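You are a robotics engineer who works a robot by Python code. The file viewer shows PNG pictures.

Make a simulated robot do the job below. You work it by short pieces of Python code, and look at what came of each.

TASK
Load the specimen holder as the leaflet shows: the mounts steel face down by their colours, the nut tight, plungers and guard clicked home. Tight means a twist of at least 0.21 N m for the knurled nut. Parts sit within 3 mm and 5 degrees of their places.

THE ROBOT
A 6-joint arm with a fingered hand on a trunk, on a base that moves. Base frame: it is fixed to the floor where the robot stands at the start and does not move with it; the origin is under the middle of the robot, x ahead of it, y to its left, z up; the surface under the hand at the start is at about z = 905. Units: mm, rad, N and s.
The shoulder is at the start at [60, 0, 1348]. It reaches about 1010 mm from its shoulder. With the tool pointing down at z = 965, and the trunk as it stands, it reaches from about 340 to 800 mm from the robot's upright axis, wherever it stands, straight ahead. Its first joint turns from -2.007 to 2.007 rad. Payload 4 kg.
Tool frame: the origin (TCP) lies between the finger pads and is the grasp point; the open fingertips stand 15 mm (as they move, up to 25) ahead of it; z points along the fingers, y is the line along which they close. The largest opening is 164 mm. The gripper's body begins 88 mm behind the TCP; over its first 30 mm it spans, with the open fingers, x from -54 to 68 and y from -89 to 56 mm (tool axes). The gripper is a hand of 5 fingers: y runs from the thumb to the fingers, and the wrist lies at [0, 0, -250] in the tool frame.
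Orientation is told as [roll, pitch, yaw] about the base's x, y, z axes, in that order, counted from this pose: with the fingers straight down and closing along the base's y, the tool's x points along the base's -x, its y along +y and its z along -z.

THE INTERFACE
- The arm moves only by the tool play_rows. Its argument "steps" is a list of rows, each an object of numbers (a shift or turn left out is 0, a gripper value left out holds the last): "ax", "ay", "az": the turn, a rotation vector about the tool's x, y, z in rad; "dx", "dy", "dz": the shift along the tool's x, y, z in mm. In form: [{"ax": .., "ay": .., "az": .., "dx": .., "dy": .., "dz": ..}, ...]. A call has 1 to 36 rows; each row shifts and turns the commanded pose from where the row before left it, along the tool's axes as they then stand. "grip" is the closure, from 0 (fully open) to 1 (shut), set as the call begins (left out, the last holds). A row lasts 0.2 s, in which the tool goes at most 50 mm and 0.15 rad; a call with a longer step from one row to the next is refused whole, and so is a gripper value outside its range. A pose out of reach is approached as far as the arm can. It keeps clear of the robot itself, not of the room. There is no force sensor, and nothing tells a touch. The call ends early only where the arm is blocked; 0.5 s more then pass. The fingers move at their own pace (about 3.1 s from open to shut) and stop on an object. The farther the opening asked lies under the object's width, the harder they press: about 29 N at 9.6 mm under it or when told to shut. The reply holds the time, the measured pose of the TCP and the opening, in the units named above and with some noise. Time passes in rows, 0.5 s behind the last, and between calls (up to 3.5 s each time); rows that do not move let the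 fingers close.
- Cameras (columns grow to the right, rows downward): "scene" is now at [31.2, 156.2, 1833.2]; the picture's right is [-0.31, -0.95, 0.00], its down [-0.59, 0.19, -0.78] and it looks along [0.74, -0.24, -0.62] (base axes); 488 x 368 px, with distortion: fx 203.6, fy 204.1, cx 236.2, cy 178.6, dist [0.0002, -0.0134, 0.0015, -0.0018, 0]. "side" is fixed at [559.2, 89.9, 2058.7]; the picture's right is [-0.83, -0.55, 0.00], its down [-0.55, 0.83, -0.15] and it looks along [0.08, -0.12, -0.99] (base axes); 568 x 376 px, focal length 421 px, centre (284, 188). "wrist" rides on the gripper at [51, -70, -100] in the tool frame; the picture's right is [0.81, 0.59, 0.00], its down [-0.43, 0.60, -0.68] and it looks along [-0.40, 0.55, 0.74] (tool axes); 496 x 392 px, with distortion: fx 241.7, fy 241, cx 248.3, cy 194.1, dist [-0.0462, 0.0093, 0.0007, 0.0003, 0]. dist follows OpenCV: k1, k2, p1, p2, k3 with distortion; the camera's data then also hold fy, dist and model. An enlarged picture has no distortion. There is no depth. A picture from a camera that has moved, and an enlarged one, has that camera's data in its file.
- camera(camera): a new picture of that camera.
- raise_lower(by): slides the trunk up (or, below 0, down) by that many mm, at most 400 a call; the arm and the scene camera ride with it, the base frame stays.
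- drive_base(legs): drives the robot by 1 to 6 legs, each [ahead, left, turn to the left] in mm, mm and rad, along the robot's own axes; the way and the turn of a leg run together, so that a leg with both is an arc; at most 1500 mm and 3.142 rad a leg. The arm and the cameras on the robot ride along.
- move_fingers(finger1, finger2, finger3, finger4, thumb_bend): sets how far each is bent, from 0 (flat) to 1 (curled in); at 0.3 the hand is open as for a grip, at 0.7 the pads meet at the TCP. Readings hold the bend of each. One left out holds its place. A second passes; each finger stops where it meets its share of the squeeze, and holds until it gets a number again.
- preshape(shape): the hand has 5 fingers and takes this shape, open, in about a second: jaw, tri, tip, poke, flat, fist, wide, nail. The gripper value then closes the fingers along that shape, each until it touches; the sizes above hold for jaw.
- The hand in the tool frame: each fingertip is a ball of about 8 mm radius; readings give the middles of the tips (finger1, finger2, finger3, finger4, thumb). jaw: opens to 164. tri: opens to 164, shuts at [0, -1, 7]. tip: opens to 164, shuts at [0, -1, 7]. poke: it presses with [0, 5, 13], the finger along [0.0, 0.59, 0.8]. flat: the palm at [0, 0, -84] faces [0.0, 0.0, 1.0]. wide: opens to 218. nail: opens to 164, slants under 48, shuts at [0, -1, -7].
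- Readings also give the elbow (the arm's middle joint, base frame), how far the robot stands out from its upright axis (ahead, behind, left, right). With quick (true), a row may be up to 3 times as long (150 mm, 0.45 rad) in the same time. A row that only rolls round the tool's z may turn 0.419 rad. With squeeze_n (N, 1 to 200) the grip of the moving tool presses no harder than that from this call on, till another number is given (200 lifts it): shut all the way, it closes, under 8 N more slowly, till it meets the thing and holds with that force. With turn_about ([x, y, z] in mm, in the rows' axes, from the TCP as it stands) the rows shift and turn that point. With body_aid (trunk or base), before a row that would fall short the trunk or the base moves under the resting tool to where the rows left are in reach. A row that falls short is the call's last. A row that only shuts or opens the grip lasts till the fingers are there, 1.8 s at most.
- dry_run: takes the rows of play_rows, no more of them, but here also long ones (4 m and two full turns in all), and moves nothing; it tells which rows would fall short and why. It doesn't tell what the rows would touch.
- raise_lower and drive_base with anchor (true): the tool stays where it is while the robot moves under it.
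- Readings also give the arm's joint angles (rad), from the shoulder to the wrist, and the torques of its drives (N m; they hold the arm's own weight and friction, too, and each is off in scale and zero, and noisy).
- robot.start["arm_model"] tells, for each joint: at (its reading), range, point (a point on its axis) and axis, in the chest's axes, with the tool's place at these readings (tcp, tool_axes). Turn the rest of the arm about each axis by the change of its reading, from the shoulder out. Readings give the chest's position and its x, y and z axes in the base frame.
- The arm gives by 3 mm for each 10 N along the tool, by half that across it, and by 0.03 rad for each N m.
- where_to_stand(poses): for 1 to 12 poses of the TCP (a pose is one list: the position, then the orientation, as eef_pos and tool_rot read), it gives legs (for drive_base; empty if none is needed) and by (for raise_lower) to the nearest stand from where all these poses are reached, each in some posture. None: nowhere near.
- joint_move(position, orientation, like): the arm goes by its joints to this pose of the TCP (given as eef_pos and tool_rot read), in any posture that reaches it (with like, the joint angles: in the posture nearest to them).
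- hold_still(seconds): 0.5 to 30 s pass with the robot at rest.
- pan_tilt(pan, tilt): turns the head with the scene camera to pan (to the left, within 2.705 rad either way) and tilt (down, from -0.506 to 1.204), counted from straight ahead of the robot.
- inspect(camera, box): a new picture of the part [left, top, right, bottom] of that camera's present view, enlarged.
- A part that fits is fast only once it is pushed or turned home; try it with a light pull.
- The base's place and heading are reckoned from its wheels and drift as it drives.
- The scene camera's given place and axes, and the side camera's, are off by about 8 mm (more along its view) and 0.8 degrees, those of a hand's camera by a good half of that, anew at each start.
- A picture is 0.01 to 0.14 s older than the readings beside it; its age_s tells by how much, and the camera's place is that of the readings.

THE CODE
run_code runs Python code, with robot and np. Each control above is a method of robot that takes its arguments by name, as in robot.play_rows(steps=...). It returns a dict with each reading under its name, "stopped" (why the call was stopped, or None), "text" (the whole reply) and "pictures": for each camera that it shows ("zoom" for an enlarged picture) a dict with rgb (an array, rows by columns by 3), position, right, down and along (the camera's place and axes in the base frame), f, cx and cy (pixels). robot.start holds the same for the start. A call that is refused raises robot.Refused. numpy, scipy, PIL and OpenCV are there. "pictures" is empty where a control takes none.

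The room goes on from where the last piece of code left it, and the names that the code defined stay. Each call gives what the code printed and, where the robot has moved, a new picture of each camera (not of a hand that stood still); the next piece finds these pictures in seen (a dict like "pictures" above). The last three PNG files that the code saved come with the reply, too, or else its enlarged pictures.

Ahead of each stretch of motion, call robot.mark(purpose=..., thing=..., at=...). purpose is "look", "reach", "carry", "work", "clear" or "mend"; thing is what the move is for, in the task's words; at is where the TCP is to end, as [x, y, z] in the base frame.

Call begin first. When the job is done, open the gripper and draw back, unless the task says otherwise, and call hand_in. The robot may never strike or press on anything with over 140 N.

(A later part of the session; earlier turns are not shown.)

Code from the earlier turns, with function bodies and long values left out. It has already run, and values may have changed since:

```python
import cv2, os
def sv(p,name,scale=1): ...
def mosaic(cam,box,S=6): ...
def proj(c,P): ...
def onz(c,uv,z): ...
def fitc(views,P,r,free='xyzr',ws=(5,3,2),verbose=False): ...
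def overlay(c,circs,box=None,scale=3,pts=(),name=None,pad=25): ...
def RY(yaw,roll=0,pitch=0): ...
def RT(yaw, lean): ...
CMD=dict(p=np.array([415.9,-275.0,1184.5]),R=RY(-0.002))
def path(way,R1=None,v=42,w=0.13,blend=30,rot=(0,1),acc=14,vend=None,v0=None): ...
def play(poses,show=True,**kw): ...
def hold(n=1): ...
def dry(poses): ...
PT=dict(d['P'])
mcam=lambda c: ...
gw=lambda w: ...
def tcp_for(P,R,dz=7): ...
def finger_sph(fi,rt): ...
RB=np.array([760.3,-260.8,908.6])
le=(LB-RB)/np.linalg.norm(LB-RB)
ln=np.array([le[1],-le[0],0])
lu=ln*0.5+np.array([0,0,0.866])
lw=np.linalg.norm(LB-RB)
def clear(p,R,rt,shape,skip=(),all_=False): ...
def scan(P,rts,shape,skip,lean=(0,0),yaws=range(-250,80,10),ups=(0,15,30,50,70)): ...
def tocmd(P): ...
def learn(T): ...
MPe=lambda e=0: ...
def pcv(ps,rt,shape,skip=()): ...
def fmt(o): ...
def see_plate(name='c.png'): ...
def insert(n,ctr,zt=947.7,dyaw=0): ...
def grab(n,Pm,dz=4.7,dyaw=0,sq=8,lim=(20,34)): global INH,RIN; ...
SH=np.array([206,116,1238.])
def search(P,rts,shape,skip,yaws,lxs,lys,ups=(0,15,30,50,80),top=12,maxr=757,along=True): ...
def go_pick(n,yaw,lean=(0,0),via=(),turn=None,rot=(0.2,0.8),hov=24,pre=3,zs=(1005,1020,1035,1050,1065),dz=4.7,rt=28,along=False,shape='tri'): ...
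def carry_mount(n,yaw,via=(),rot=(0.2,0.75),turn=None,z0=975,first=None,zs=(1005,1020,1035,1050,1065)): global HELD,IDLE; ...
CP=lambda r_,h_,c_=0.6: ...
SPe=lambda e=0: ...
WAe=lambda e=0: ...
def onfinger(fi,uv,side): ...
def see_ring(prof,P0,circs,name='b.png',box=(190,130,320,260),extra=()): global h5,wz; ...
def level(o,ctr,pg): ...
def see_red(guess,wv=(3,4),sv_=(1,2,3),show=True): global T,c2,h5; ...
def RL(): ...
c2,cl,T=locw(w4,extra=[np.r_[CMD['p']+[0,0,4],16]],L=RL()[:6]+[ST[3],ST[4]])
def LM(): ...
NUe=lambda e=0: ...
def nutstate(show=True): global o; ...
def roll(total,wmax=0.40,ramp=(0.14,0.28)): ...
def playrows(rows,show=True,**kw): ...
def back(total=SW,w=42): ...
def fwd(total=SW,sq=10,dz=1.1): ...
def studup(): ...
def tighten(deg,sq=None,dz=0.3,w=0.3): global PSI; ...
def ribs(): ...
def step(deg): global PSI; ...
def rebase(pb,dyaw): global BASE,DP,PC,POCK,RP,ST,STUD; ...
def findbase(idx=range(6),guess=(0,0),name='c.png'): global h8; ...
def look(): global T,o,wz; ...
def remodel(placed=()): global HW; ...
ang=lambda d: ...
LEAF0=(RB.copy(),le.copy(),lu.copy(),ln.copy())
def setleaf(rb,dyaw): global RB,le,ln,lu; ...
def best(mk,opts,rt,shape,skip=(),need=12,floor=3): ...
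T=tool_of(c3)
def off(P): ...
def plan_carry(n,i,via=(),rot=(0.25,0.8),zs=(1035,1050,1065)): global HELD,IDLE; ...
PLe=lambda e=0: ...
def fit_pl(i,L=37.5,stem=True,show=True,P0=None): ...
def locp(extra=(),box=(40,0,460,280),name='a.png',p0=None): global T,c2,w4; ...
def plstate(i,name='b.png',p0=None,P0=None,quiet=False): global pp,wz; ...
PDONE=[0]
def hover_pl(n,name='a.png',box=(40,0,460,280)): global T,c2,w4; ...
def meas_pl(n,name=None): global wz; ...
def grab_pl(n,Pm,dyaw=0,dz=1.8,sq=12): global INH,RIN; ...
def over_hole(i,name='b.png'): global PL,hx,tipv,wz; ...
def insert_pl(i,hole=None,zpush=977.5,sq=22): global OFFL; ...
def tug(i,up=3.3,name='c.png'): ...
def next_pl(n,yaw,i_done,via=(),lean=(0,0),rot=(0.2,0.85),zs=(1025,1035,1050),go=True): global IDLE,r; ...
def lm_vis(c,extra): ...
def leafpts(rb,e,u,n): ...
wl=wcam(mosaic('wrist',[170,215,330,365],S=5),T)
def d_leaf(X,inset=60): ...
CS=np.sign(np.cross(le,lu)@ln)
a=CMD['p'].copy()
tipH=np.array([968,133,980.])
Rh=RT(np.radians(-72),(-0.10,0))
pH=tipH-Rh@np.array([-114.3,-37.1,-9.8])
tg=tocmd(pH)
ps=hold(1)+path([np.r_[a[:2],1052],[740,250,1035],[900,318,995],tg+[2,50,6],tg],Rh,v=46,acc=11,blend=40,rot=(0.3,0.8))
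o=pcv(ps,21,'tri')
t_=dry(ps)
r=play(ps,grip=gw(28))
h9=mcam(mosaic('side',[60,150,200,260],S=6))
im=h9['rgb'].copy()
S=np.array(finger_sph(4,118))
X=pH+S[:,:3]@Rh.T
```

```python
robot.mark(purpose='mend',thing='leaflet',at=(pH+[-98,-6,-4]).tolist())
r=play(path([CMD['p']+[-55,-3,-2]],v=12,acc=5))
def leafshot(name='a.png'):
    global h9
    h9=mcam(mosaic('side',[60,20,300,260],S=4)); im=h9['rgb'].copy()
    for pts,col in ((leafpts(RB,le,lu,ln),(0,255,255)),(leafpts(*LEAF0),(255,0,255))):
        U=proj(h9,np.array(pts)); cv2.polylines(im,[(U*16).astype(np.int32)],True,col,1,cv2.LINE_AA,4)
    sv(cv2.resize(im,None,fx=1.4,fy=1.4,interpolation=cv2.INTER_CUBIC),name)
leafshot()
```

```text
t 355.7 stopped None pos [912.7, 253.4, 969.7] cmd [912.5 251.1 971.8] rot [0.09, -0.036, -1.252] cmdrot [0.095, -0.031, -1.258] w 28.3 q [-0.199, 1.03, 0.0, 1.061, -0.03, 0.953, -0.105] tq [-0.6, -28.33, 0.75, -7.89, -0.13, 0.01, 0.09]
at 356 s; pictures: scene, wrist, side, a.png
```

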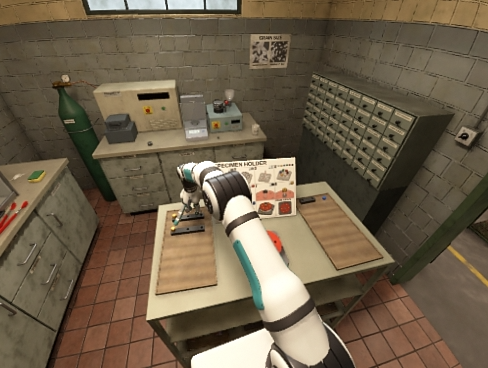

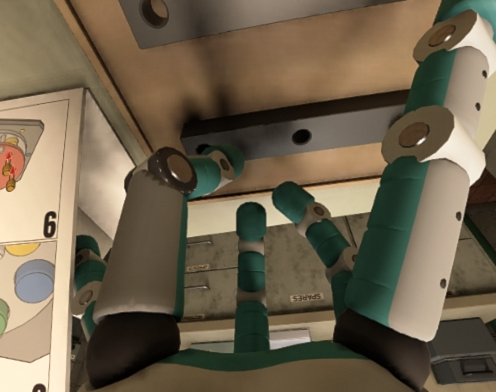

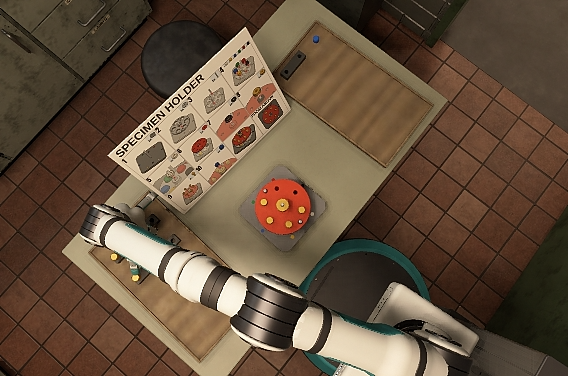

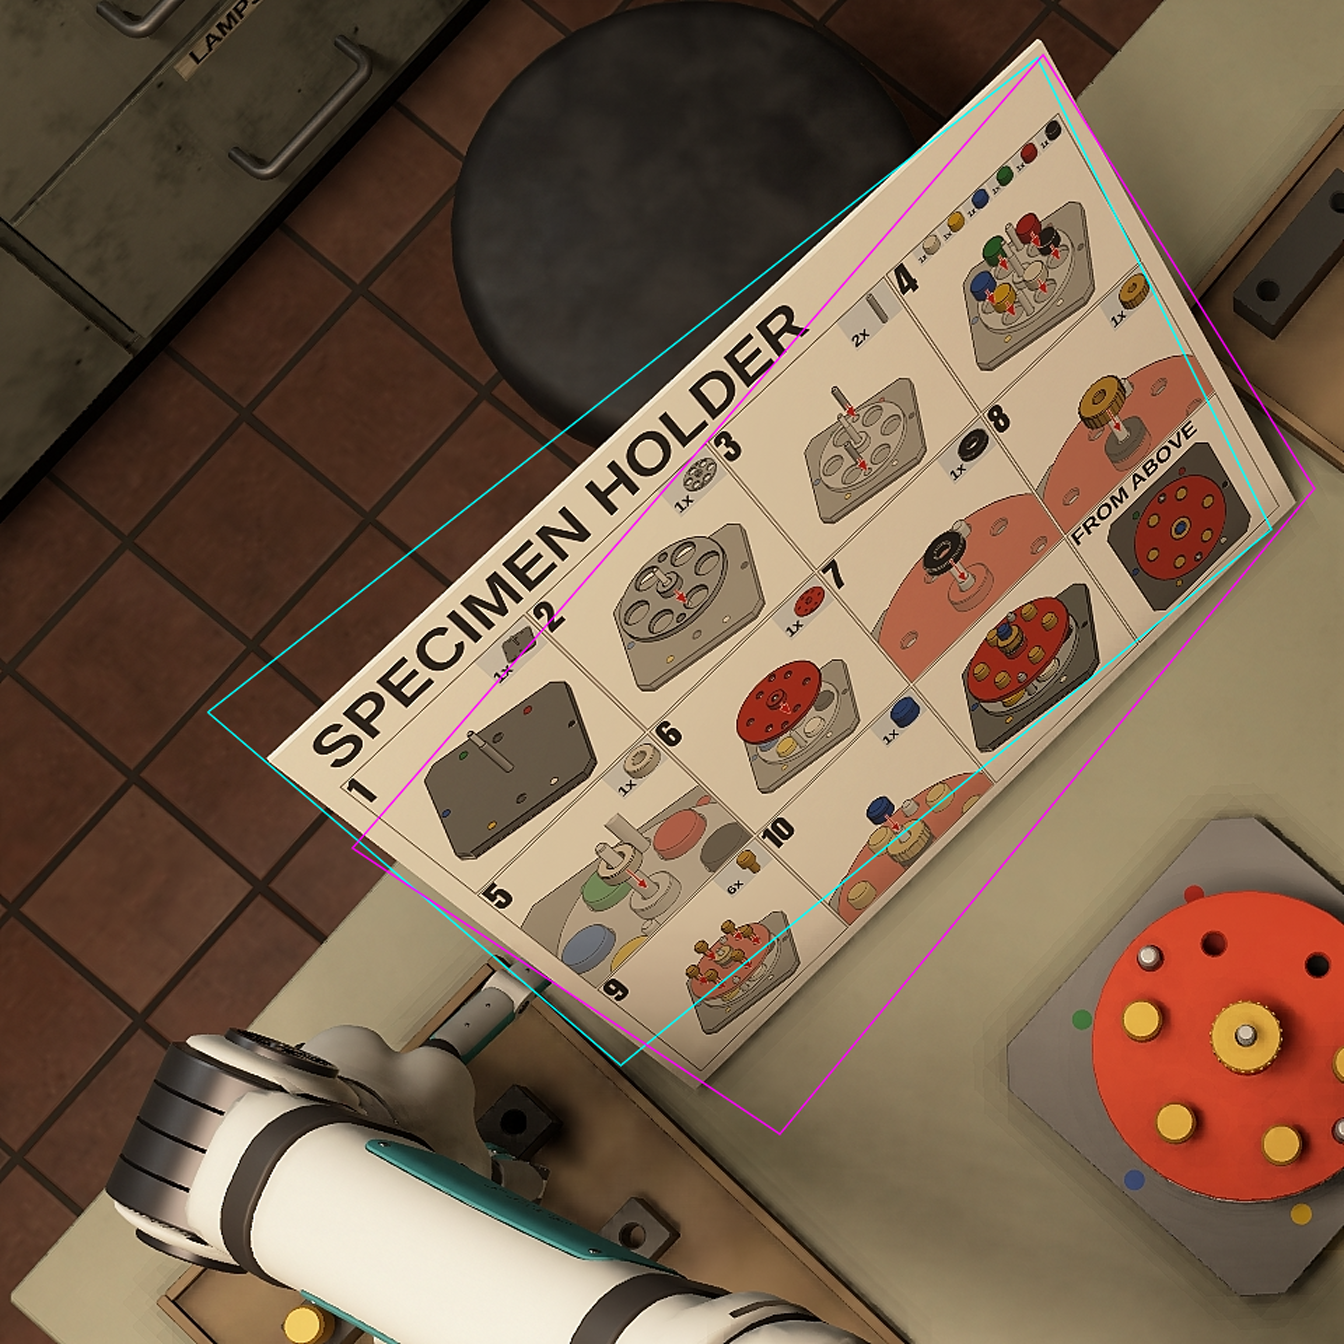

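```python
print(onz(h9,np.array([695,1088])/1.4,908.6),onz(h9,np.array([1295,502])/1.4,908.6))
r=play(path([CMD['p']+[-46,1,-1]],v=12,acc=5))
leafshot()
```

```text
[842.38 161.88 908.6 ] [ 764.08 -249.29  908.6 ]
t 357.4 stopped None pos [867.6, 254.7, 968.7] cmd [866.5 252.1 970.8] rot [0.092, -0.036, -1.252] cmdrot [0.095, -0.031, -1.258] w 28.3 q [-0.213, 0.899, 0.0, 1.309, -0.035, 0.836, -0.084] tq [-0.57, -26.37, 0.74, -7.52, -0.14, -0.05, 0.16]
at 357 s; pictures: scene, wrist, side, a.png
```

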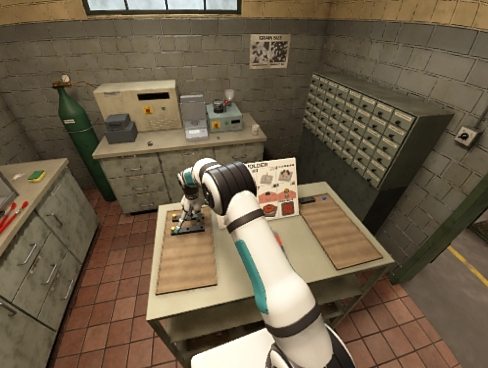

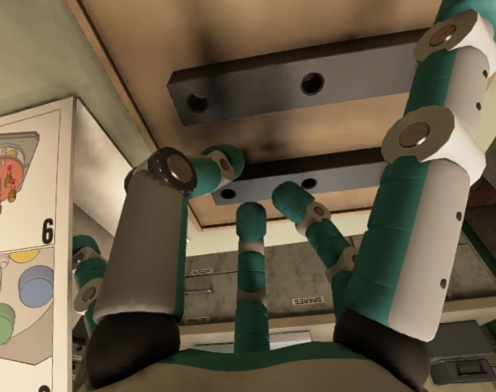

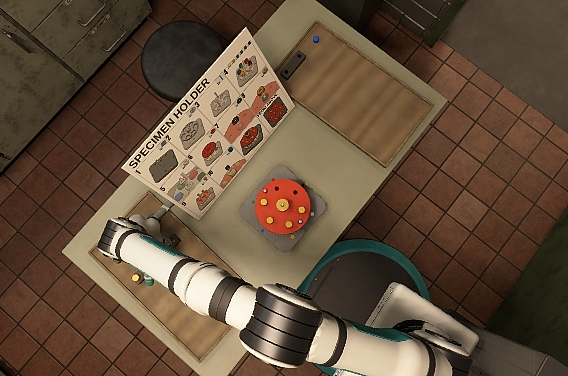

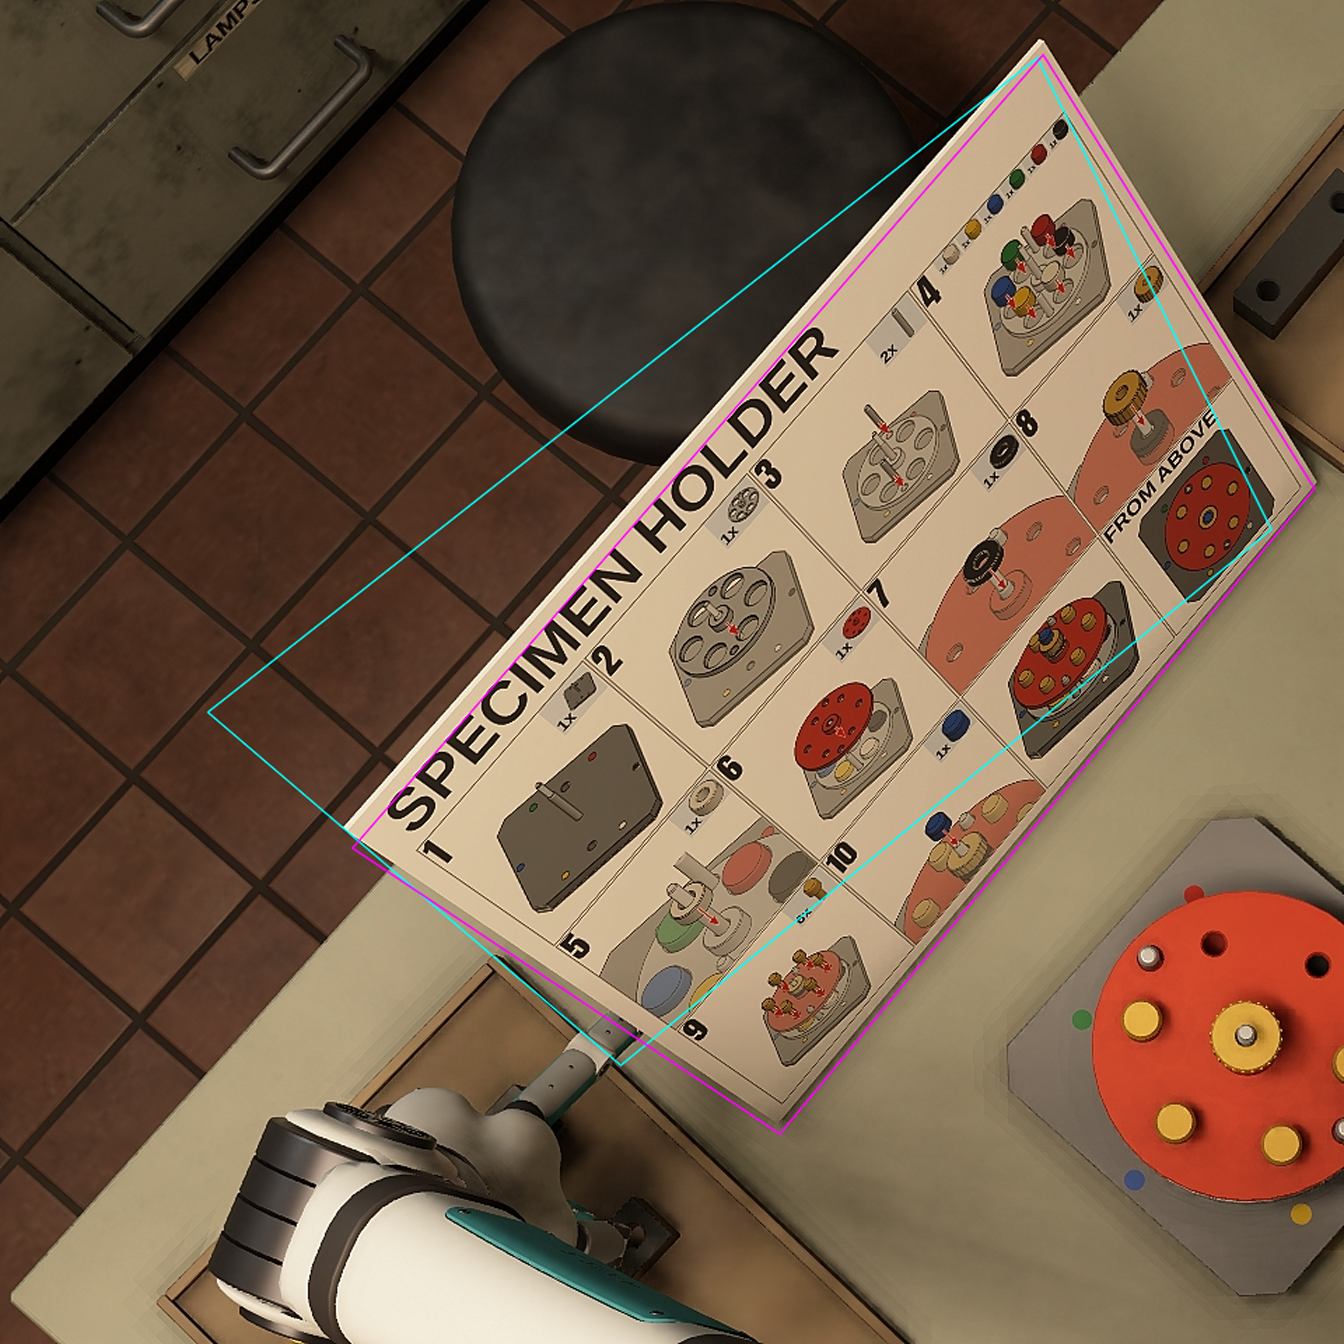

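```python
bl=onz(h9,np.array([779,1122])/1.4,908.6); br=onz(h9,np.array([1315,482])/1.4,908.6); print(bl,br)
dy_=np.degrees(np.arctan2(*(bl-br)[1::-1])-np.arctan2(*LEAF0[1][1::-1])); print(dy_); setleaf(br,dy_)
IDLE=[118,104,92]
for n in ('p6','p3'):
    print(n); scan(PT[n]-[0,0,2.4],(15.5,21),'tri',(n,),yaws=range(-90,80,10))
IDLE=[118]
Rg=RY(np.radians(-45)); tg=tocmd(tcp_for(PT['p6']-[0,0,2.4],Rg,6.6))+[0,0,22]; a=CMD['p'].copy()
ps=path([a+[12,45,8],tg+[12,-20,14],tg],Rg,v=30,acc=9,blend=25,rot=(0.3,0.95))
print(len(ps),fmt(pcv(ps,21,'tri'))); print(dry(ps)[:60]); print(clear(a+off(a),CMD['R'],21,'tri',all_=True))
```

```text
[798.61 152.53 908.6 ] [ 761.5  -263.75  908.6 ]
-0.3053404685206933
p6
  -90:9 -80:9 -70:9 -60:9 -50:9 -40:9 -30:9 -20:9 -10:9 0:0p3 10:-5p3 20:2p3 30:9 40:9 50:9 60:9 70:9
p3
  -90:9 -80:9 -70:9 -60:9 -50:9 -40:5p6 -30:-4p6 -20:-2p6 -10:9 0:9 10:9 20:9 30:9 40:9 50:9 60:9 70:9
9 -0leaf 4leaf 14 29 29 23 19 15 14
every row is in reach
fingertips at the last pose, as now be
{'leaf': np.float64(-1.4), 'rack2': np.float64(21.9), 'rack1': np.float64(24.5), 'p6': np.float64(31.9)}
at 357 s; pictures: scene, wrist, side
```

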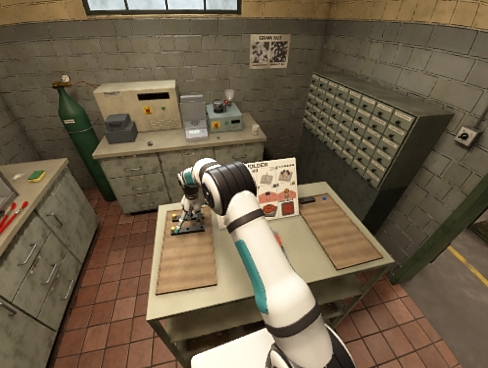

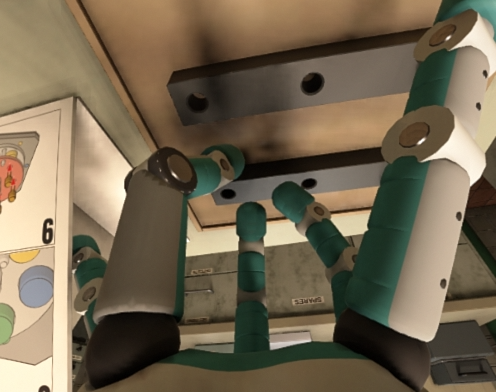

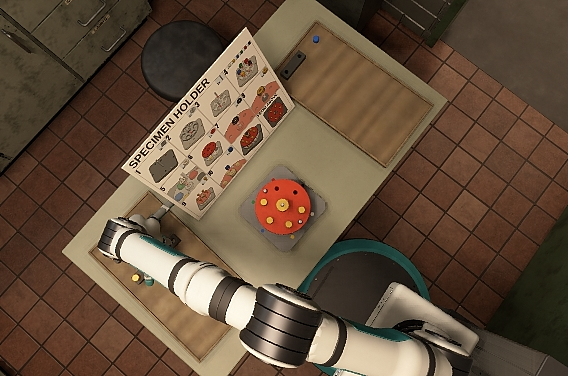

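```python
robot.mark(purpose='reach',thing='plunger',at=tg.tolist())
r=play(ps); print(r['fingertips']); hover_pl('p6'); Pm=meas_pl('p6','b.png')
```

```text
t 359.8 stopped None pos [839.3, 366.2, 977.1] cmd [838.9 362.8 979.5] rot [-0.009, 0.001, -0.783] cmdrot [0.0, -0.0, -0.785] w 28.3 q [-0.375, 0.969, 0.0, 1.152, -0.005, 1.025, -0.41] tq [-0.64, -28.1, 0.78, -7.51, -0.09, -0.02, 0.1]
[[110.6, -36.0, -9.2], [13.5, 16.9, 6.0], [-13.5, 18.3, 6.0], [-113.5, -37.1, -10.8], [-0.1, -22.2, 6.2]]
 located: shift [ 0.28 -0.93 -1.9 ] turn [-0.31 -0.02 -0.68] {0: (36, 0.6), 1: (33, 0.4)}
tool [840.57 361.45 973.85] cmd [838.9  362.77 979.5 ] off [ 1.67 -1.32 -5.65] model off [ 1.37 -0.29 -3.75]
p6 [840.25 362.2  949.58] [-0.02 -0.27  0.02] tilt [-0.44 -0.45]
at 360 s; pictures: scene, wrist, side, a.png, b.png
```

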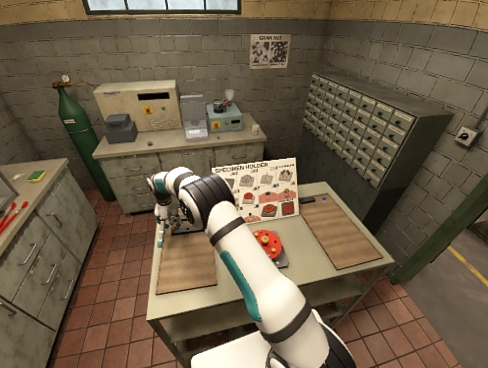

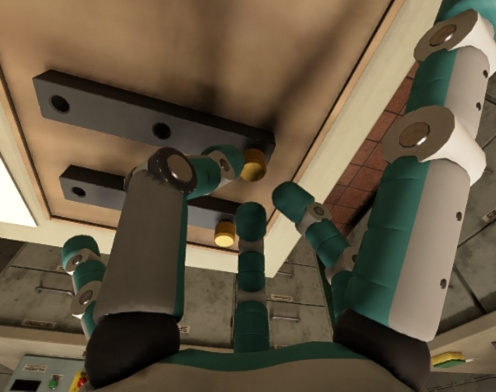

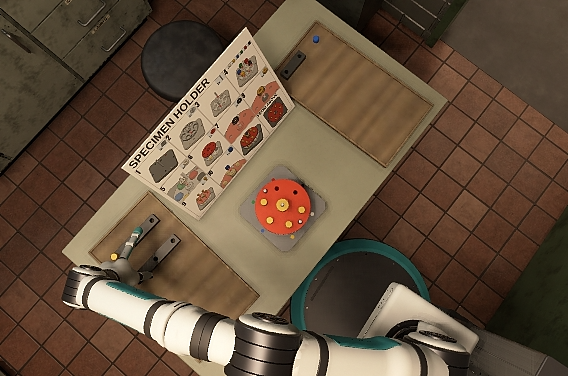

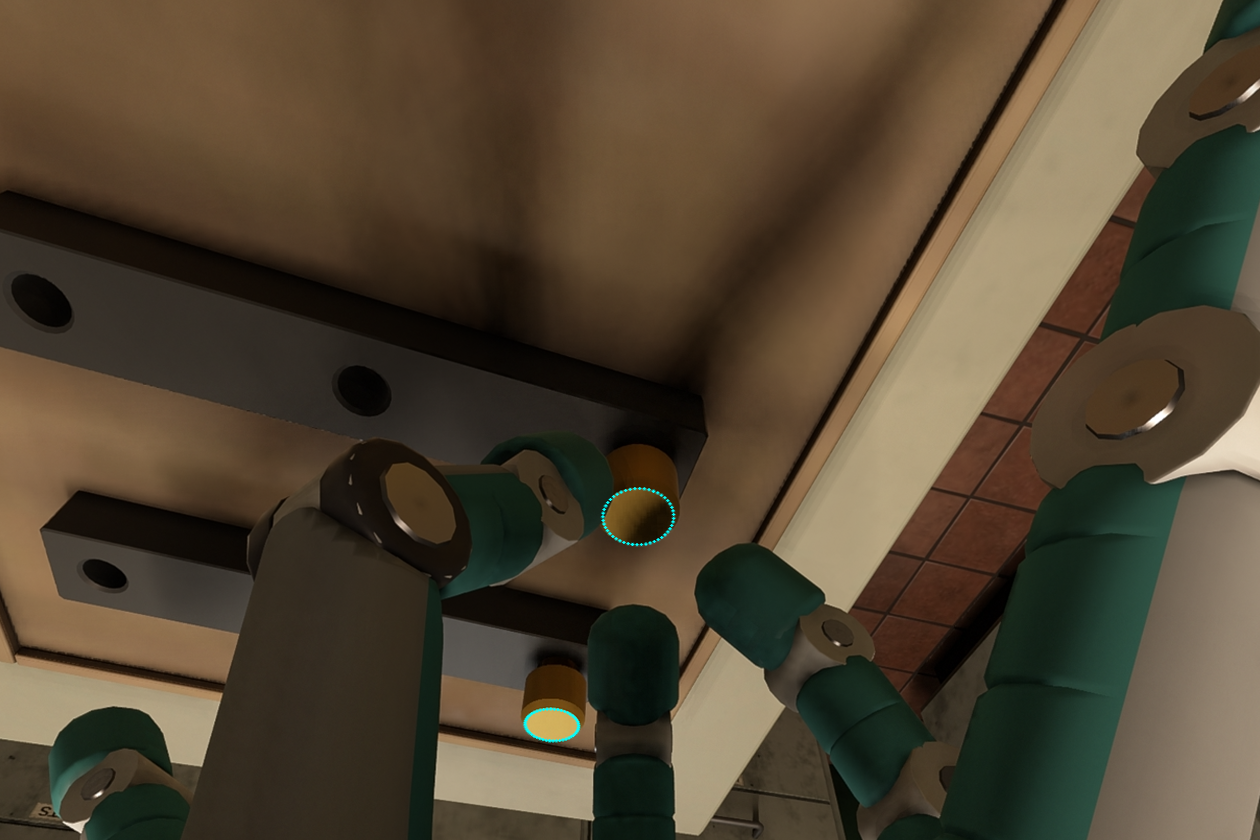

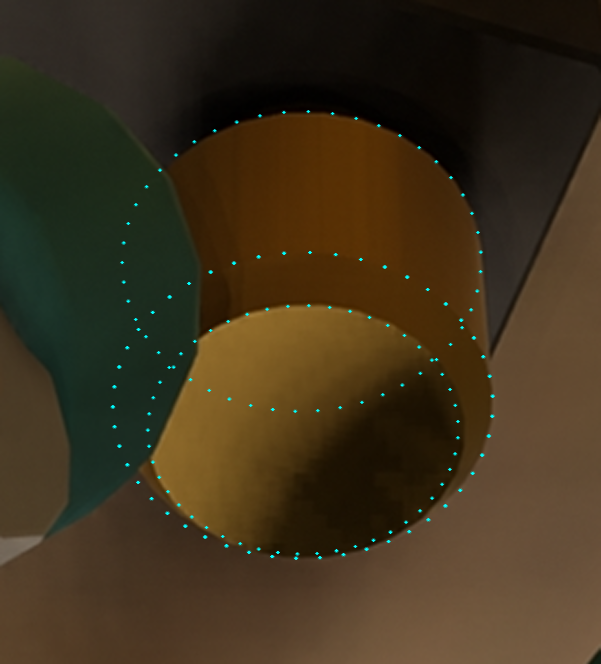

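```python
L=[(PT['p6'],7.75),(PT['p3'],7.75)]
hs=[]
for p in ('p4','p5','p1'):
    x=fitc([c2],np.r_[PT[p][:2],928.3],6.3,free='xyr',ws=(12,6,3,2),verbose=True); print(p,x,x[:2]-PT[p][:2]); hs.append(x)
overlay(c2,hs,box=[0,200,700,700],scale=2,name='a.png')
```

```text
n [72] med 0.08
p4 [820.67 236.05 928.3    5.42] [-0.41  1.57]
n [69] med 0.33
p5 [831.2  298.71 928.3    6.34] [0.76 0.19]
n [72] med 0.14
p1 [898.59 224.19 928.3    5.37] [-1.4   1.71]
at 360 s; pictures: a.png
```

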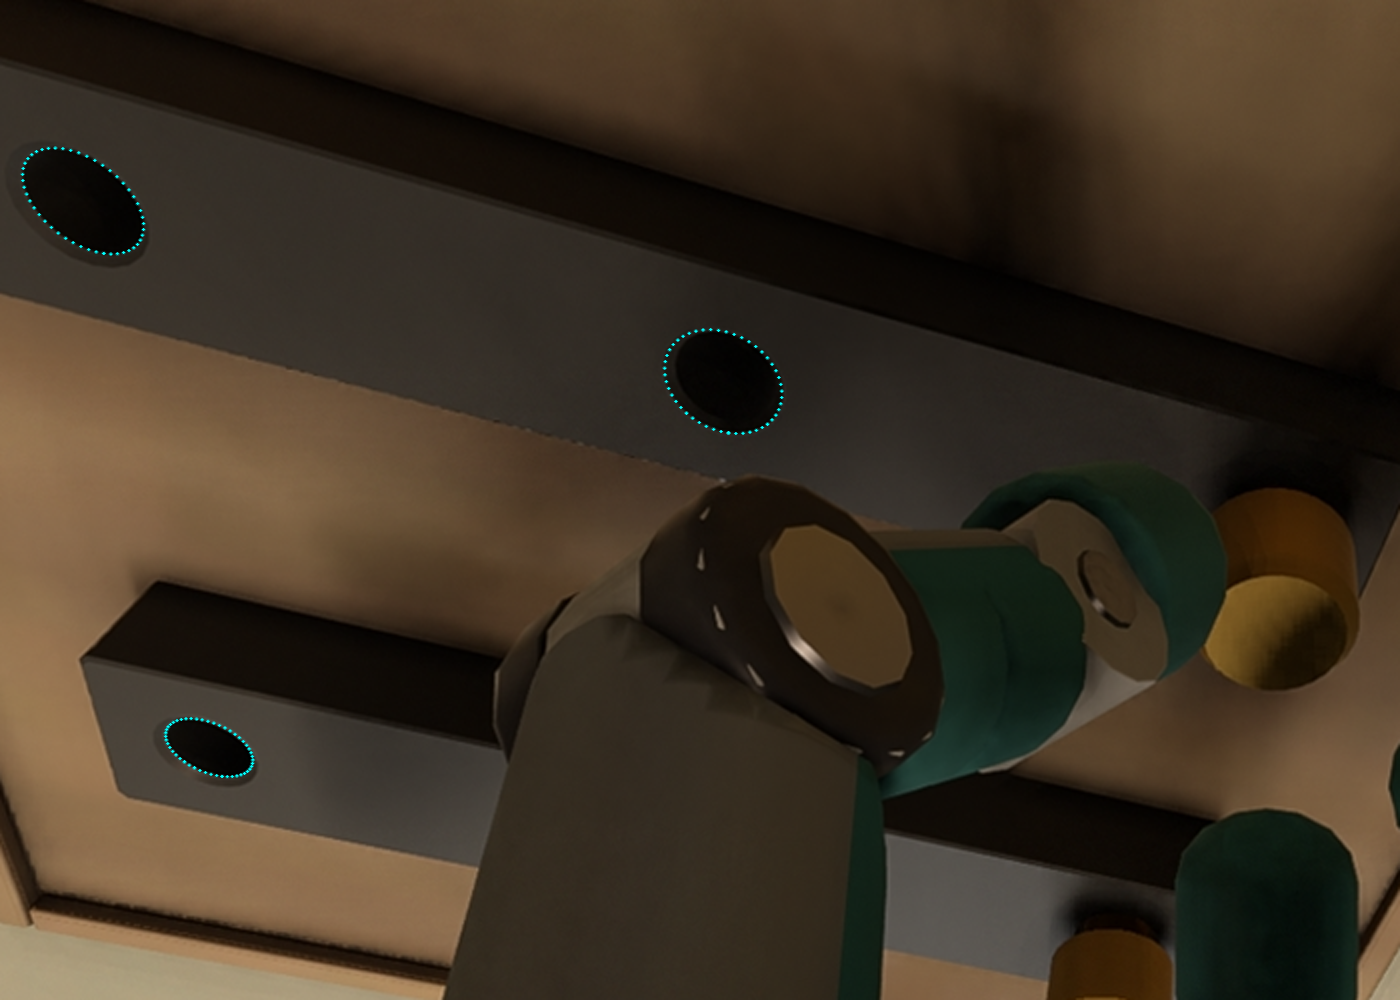

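```python
Pm=np.array([840.3,362.3,949.5])
robot.mark(purpose='reach',thing='plunger',at=(Pm+[0,0,4]).tolist())
grab_pl('p6',Pm,dz=2.8)
INH=np.array([-1.3,1.0,5.2])
ps,tg=plan_carry('p6',4,via=(),zs=(1050,1065))
```

```text
27 20 14 11
t 362.4 stopped None pos [837.4, 367.4, 956.4] cmd [837.4 363.8 958.9] rot [-0.007, 0.001, -0.783] cmdrot [0.0, -0.0, -0.785] w 16.8 q [-0.375, 0.998, 0.0, 1.154, -0.005, 0.993, -0.407] tq [-0.87, -28.39, 0.8, -7.53, -0.08, 0.11, 0.11]
[[101.6, -34.2, -1.8], [9.5, 12.2, 6.5], [-9.6, 12.4, 6.2], [-102.9, -33.9, -2.7], [-0.1, -14.9, 5.4]]
option (1050, 30) rows 17 clear 13 23 42 64 35 14 16 25 33 42 51 31 20 19 22 16 11
 stem 66 66 68 86 115 151 188 146 105 66 38 23 6 15 27 11 5
at 362 s; pictures: scene, wrist, side
```

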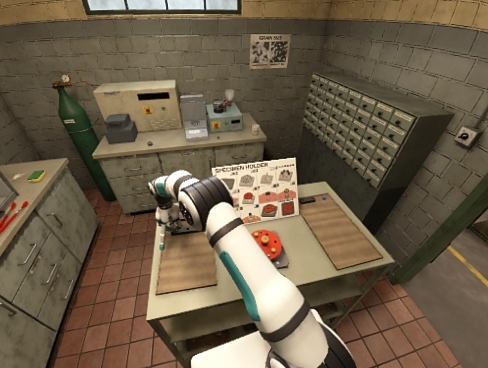

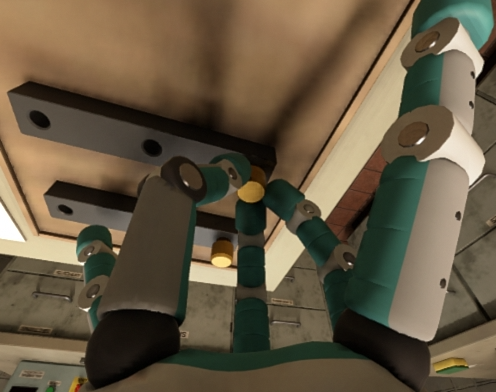

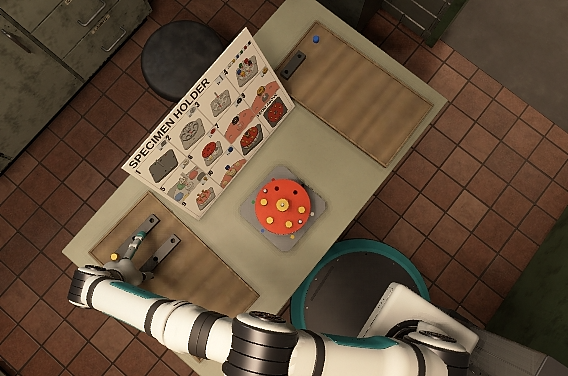

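```python
ps,tg=plan_carry('p6',4,via=[(705,225)],zs=(1060,))
o=pcv(ps,15.5,'tri'); assert min(v for v,n in o if n=='leaf')>20
robot.mark(purpose='carry',thing='plunger',at=(tg-[0,0,28]).tolist())
r=play(ps,squeeze_n=16); print(r['fingertips'])
over_hole(4)
```

```text
option (1060, 30) rows 17 clear 13 24 44 67 51 48 56 74 82 84 63 36 32 30 26 16 11
 stem 66 66 70 96 133 173 193 154 113 77 49 31 5 24 28 12 5
t 366.2 stopped None pos [620.8, -50.3, 1010.7] cmd [ 616.9  -51.6 1012.1] rot [-0.001, 0.002, -0.125] cmdrot [0.0, -0.0, -0.131] w 16.7 q [0.386, 0.368, 0.0, 2.105, -0.002, 0.668, -1.829] tq [-1.0, -17.76, 0.77, -5.92, -0.19, -0.12, 0.17]
[[90.2, -29.9, 5.4], [9.5, 12.2, 6.5], [-9.6, 12.4, 6.2], [-90.7, -28.7, 5.1], [-0.1, -14.9, 5.4]]
 located: shift [ 1.88 -0.6  -1.08] turn [-0.47 -0.36  0.12] {0: (24, 1.7), 1: (36, 0.1), 2: (36, 0.3)}
 tool [ 619.44  -52.17 1010.72] cmd [ 616.94  -51.64 1012.12] [-0.42 -0.42  0.12]
hole [619.93 -50.67 964.15] vs map [0.97 0.05] head [ 620.26  -51.58 1004.52] rel tool [-0.74  0.69  6.2 ] tilt [-1.34 -2.9 ] tip [621.14 -49.69 967.08] tip-hole [1.21 0.99 2.93] tool-cmd [ 2.5  -0.53 -1.4 ]
at 366 s; pictures: scene, wrist, side, a.png, b.png
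```

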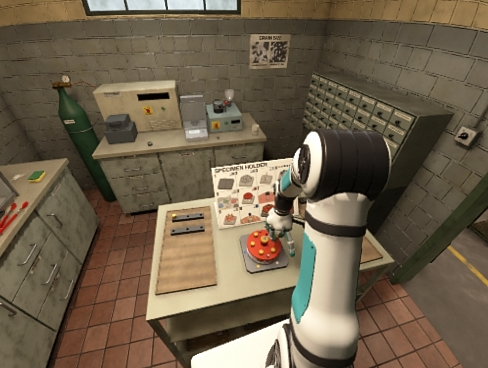

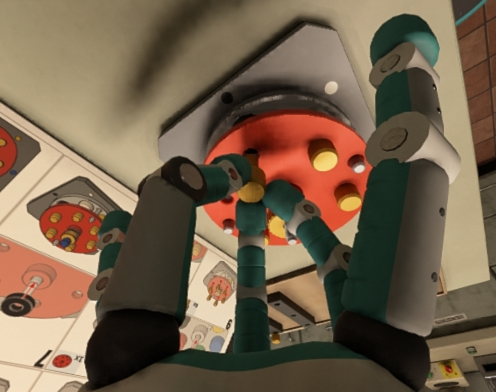

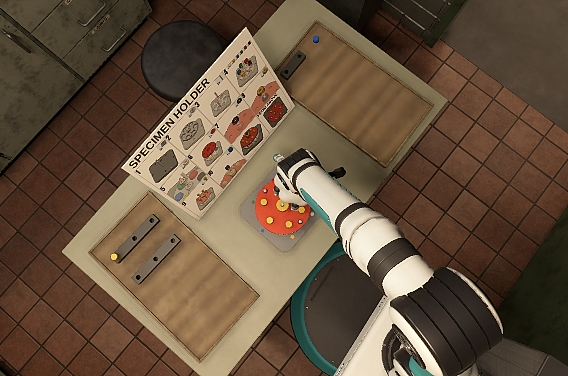

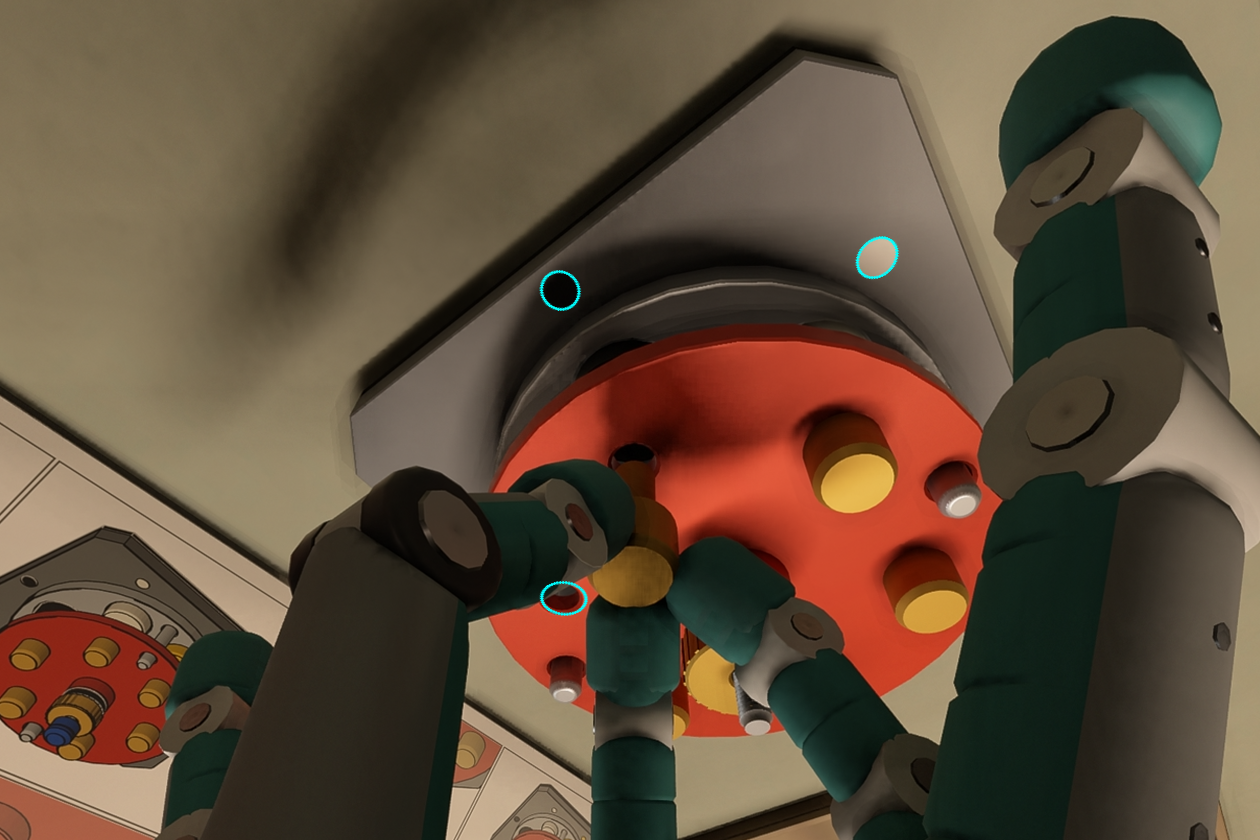

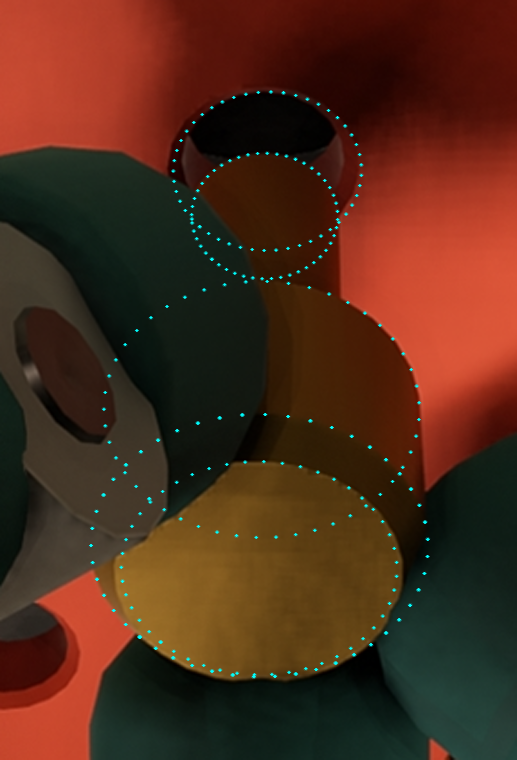

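```python
learn(T); h=np.array([619.9,-51.1])
r=insert_pl(4,hole=h,zpush=977.0)
plstate(4,None,p0=np.r_[(CMD['p']+OFFL)[:2],982],P0=np.r_[h,978.3])
assert pp[2]<979.6
tug(4,up=5.2)
```

```text
[[  -1.16   -1.32 1010.56]
 [  -1.24   -1.41 1006.2 ]
 [  -1.01   -0.92 1000.83]
 [  -0.65   -0.14  995.5 ]
 [  -0.36    0.48  990.15]
 [  -0.36    0.48  984.74]
 [  -0.36    0.48  979.93]
 [  -0.36    0.48  977.  ]]
t 368.0 stopped None pos [620.8, -49.7, 985.5] cmd [616.6 -51.2 977. ] rot [-0.003, -0.006, -0.126] cmdrot [0.0, -0.0, -0.131] w 16.7 q [0.384, 0.426, 0.0, 2.105, -0.005, 0.606, -1.824] tq [-0.49, -4.78, 0.77, -0.52, -0.22, -0.29, 0.17]
[[90.2, -29.9, 5.4], [6.8, 10.2, 5.3], [-7.8, 9.2, 5.2], [-90.7, -28.7, 5.1], [1.0, -8.7, 2.1]]
 located: shift [ 1.32 -0.32  4.32] turn [-0.19 -1.15  1.38] {0: (30, 1.4), 1: (36, 0.1), 2: (36, 0.4)}
 tool [620.41 -51.93 986.38] cmd [616.58 -51.16 977.  ] [-0.04 -1.16  1.38]
head top [620.54 -50.86 977.78] off hole [ 1.58 -0.14 13.63] tilt [-1.12 -1.44] rel tool [0.03 1.08 8.6 ] tool-cmd [ 3.84 -0.78  9.38]
t 369.0 stopped None pos [619.3, -48.8, 987.0] cmd [616.6 -51.2 991.6] rot [-0.004, 0.0, -0.126] cmdrot [0.0, -0.0, -0.131] w 15.3 q [0.384, 0.414, 0.0, 2.11, -0.003, 0.614, -1.826] tq [0.45, -20.39, 0.85, -5.71, -0.35, 0.74, 0.07]
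 located: shift [-0.39  0.46  0.14] turn [-0.22 -0.36  0.43] {0: (31, 1.4), 1: (36, 0.0), 2: (36, 0.3)}
 tool [620.03 -51.47 987.53] cmd [616.58 -51.16 991.58] [-0.18 -0.38  0.43]
head top [620.36 -50.53 977.71] off hole [ 1.4   0.19 13.56] tilt [-1.17 -1.18] rel tool [-0.2   0.97  9.82] tool-cmd [ 3.45 -0.31 -4.05]
head rose [-0.18  0.33 -0.07]
at 369 s; pictures: scene, wrist, side, c.png
```

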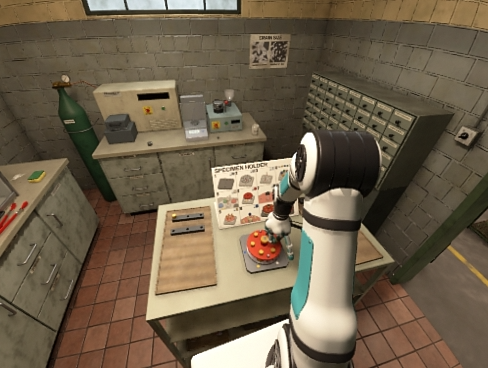

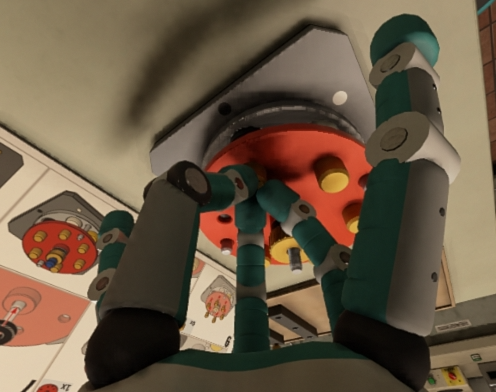

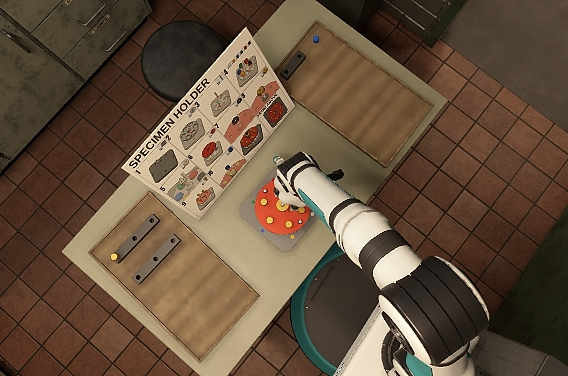

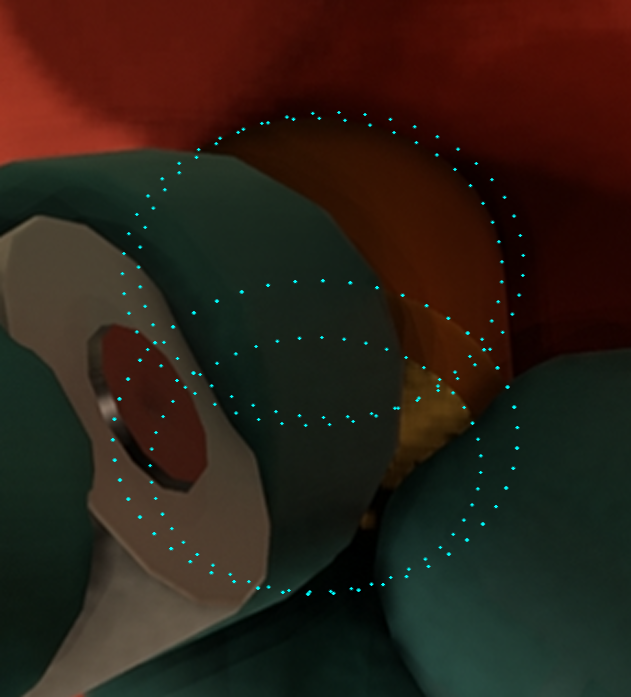

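```python
for via in [[(690,230)],[(670,200),(780,330)]]:
    try: next_pl('p3',25,4,via=via,lean=(-0.03,0),zs=(1040,1055),go=False)
    except AssertionError as e: print(via,'fail',str(e)[:200])
```

```text
option (1040, 20) rows 18 clear 2nut 2nut 7nut 13 12 12 39 60 61 61 77 89 82 79 76 58 38 30
every row is in reach
fingertips at the last pose, as now bent (base frame): [[849.0, 289.0, 970.0], [908.0, 361.0, 971.0], [920.0, 366.0, 9
 with it 2nut 2nut 7nut 13 12 12 39 60 61 61 77 89 82 79 76 58 38 30
option (1055, 36) rows 19 clear 2nut 2nut 6nut 18 23 26 40 64 80 73 77 101 109 99 89 78 57 38 30
every row is in reach
fingertips at the last pose, as now bent (base frame): [[849.0, 289.0, 970.0], [908.0, 361.0, 971.0], [920.0, 366.0, 9
 with it 2nut 2nut 6nut 18 23 26 40 64 80 73 77 101 109 99 89 78 57 38 30
at 369 s; pictures: scene, wrist, side
```

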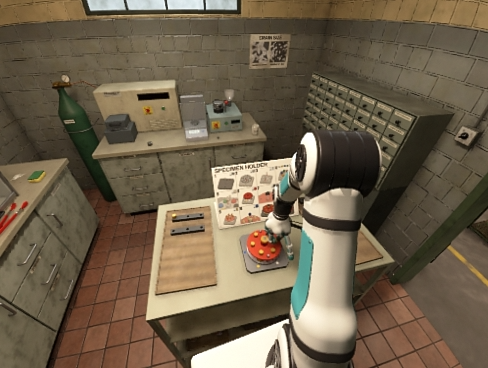

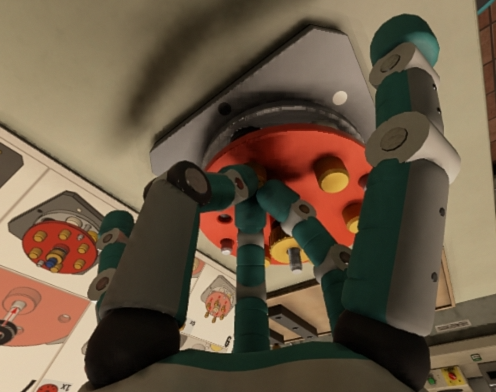

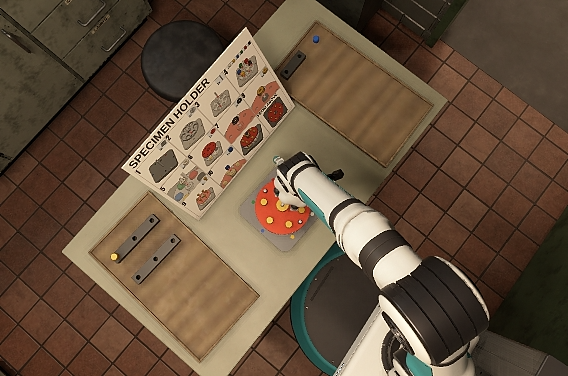

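```python
next_pl('p3',25,4,via=[(690,230)],lean=(-0.02,0),zs=(1052,))
Pm=meas_pl('p3','b.png')
```

```text
option (1052, 36) rows 18 clear 2nut 2nut 7nut 17 22 23 45 67 67 65 77 97 88 83 77 59 39 31
every row is in reach
fingertips at the last pose, as now bent (base frame): [[849.0, 289.0, 970.0], [908.0, 361.0, 971.0], [920.0, 366.0, 9
 with it 2nut 2nut 7nut 17 22 23 45 67 67 65 77 97 88 83 77 59 39 31
t 373.8 stopped None pos [918.1, 355.1, 976.6] cmd [917.2 351.3 979.1] rot [-0.009, -0.017, 0.442] cmdrot [-0.008, -0.018, 0.436] w 27.9 q [-0.323, 1.237, 0.0, 0.648, -0.007, 1.237, -1.684] tq [-0.35, -30.73, 0.8, -8.11, -0.19, -0.06, 0.06]
[[111.4, -36.0, -8.4], [12.7, 16.9, 6.0], [-12.1, 18.7, 6.8], [-113.0, -37.5, -10.4], [-0.7, -21.9, 7.5]]
 located: shift [ 0.13  1.84 -2.33] turn [-0.06  0.09  0.01] {0: (25, 0.1)}
tool [919.13 352.32 973.29] cmd [917.24 351.26 979.11] off [ 1.89  1.06 -5.82] model off [ 1.77 -0.77 -3.48]
p3 [919.3  350.55 949.45] [ 0.16  0.07 -0.09] tilt [-0.18 -0.43]
at 374 s; pictures: scene, wrist, side, a.png, b.png
```

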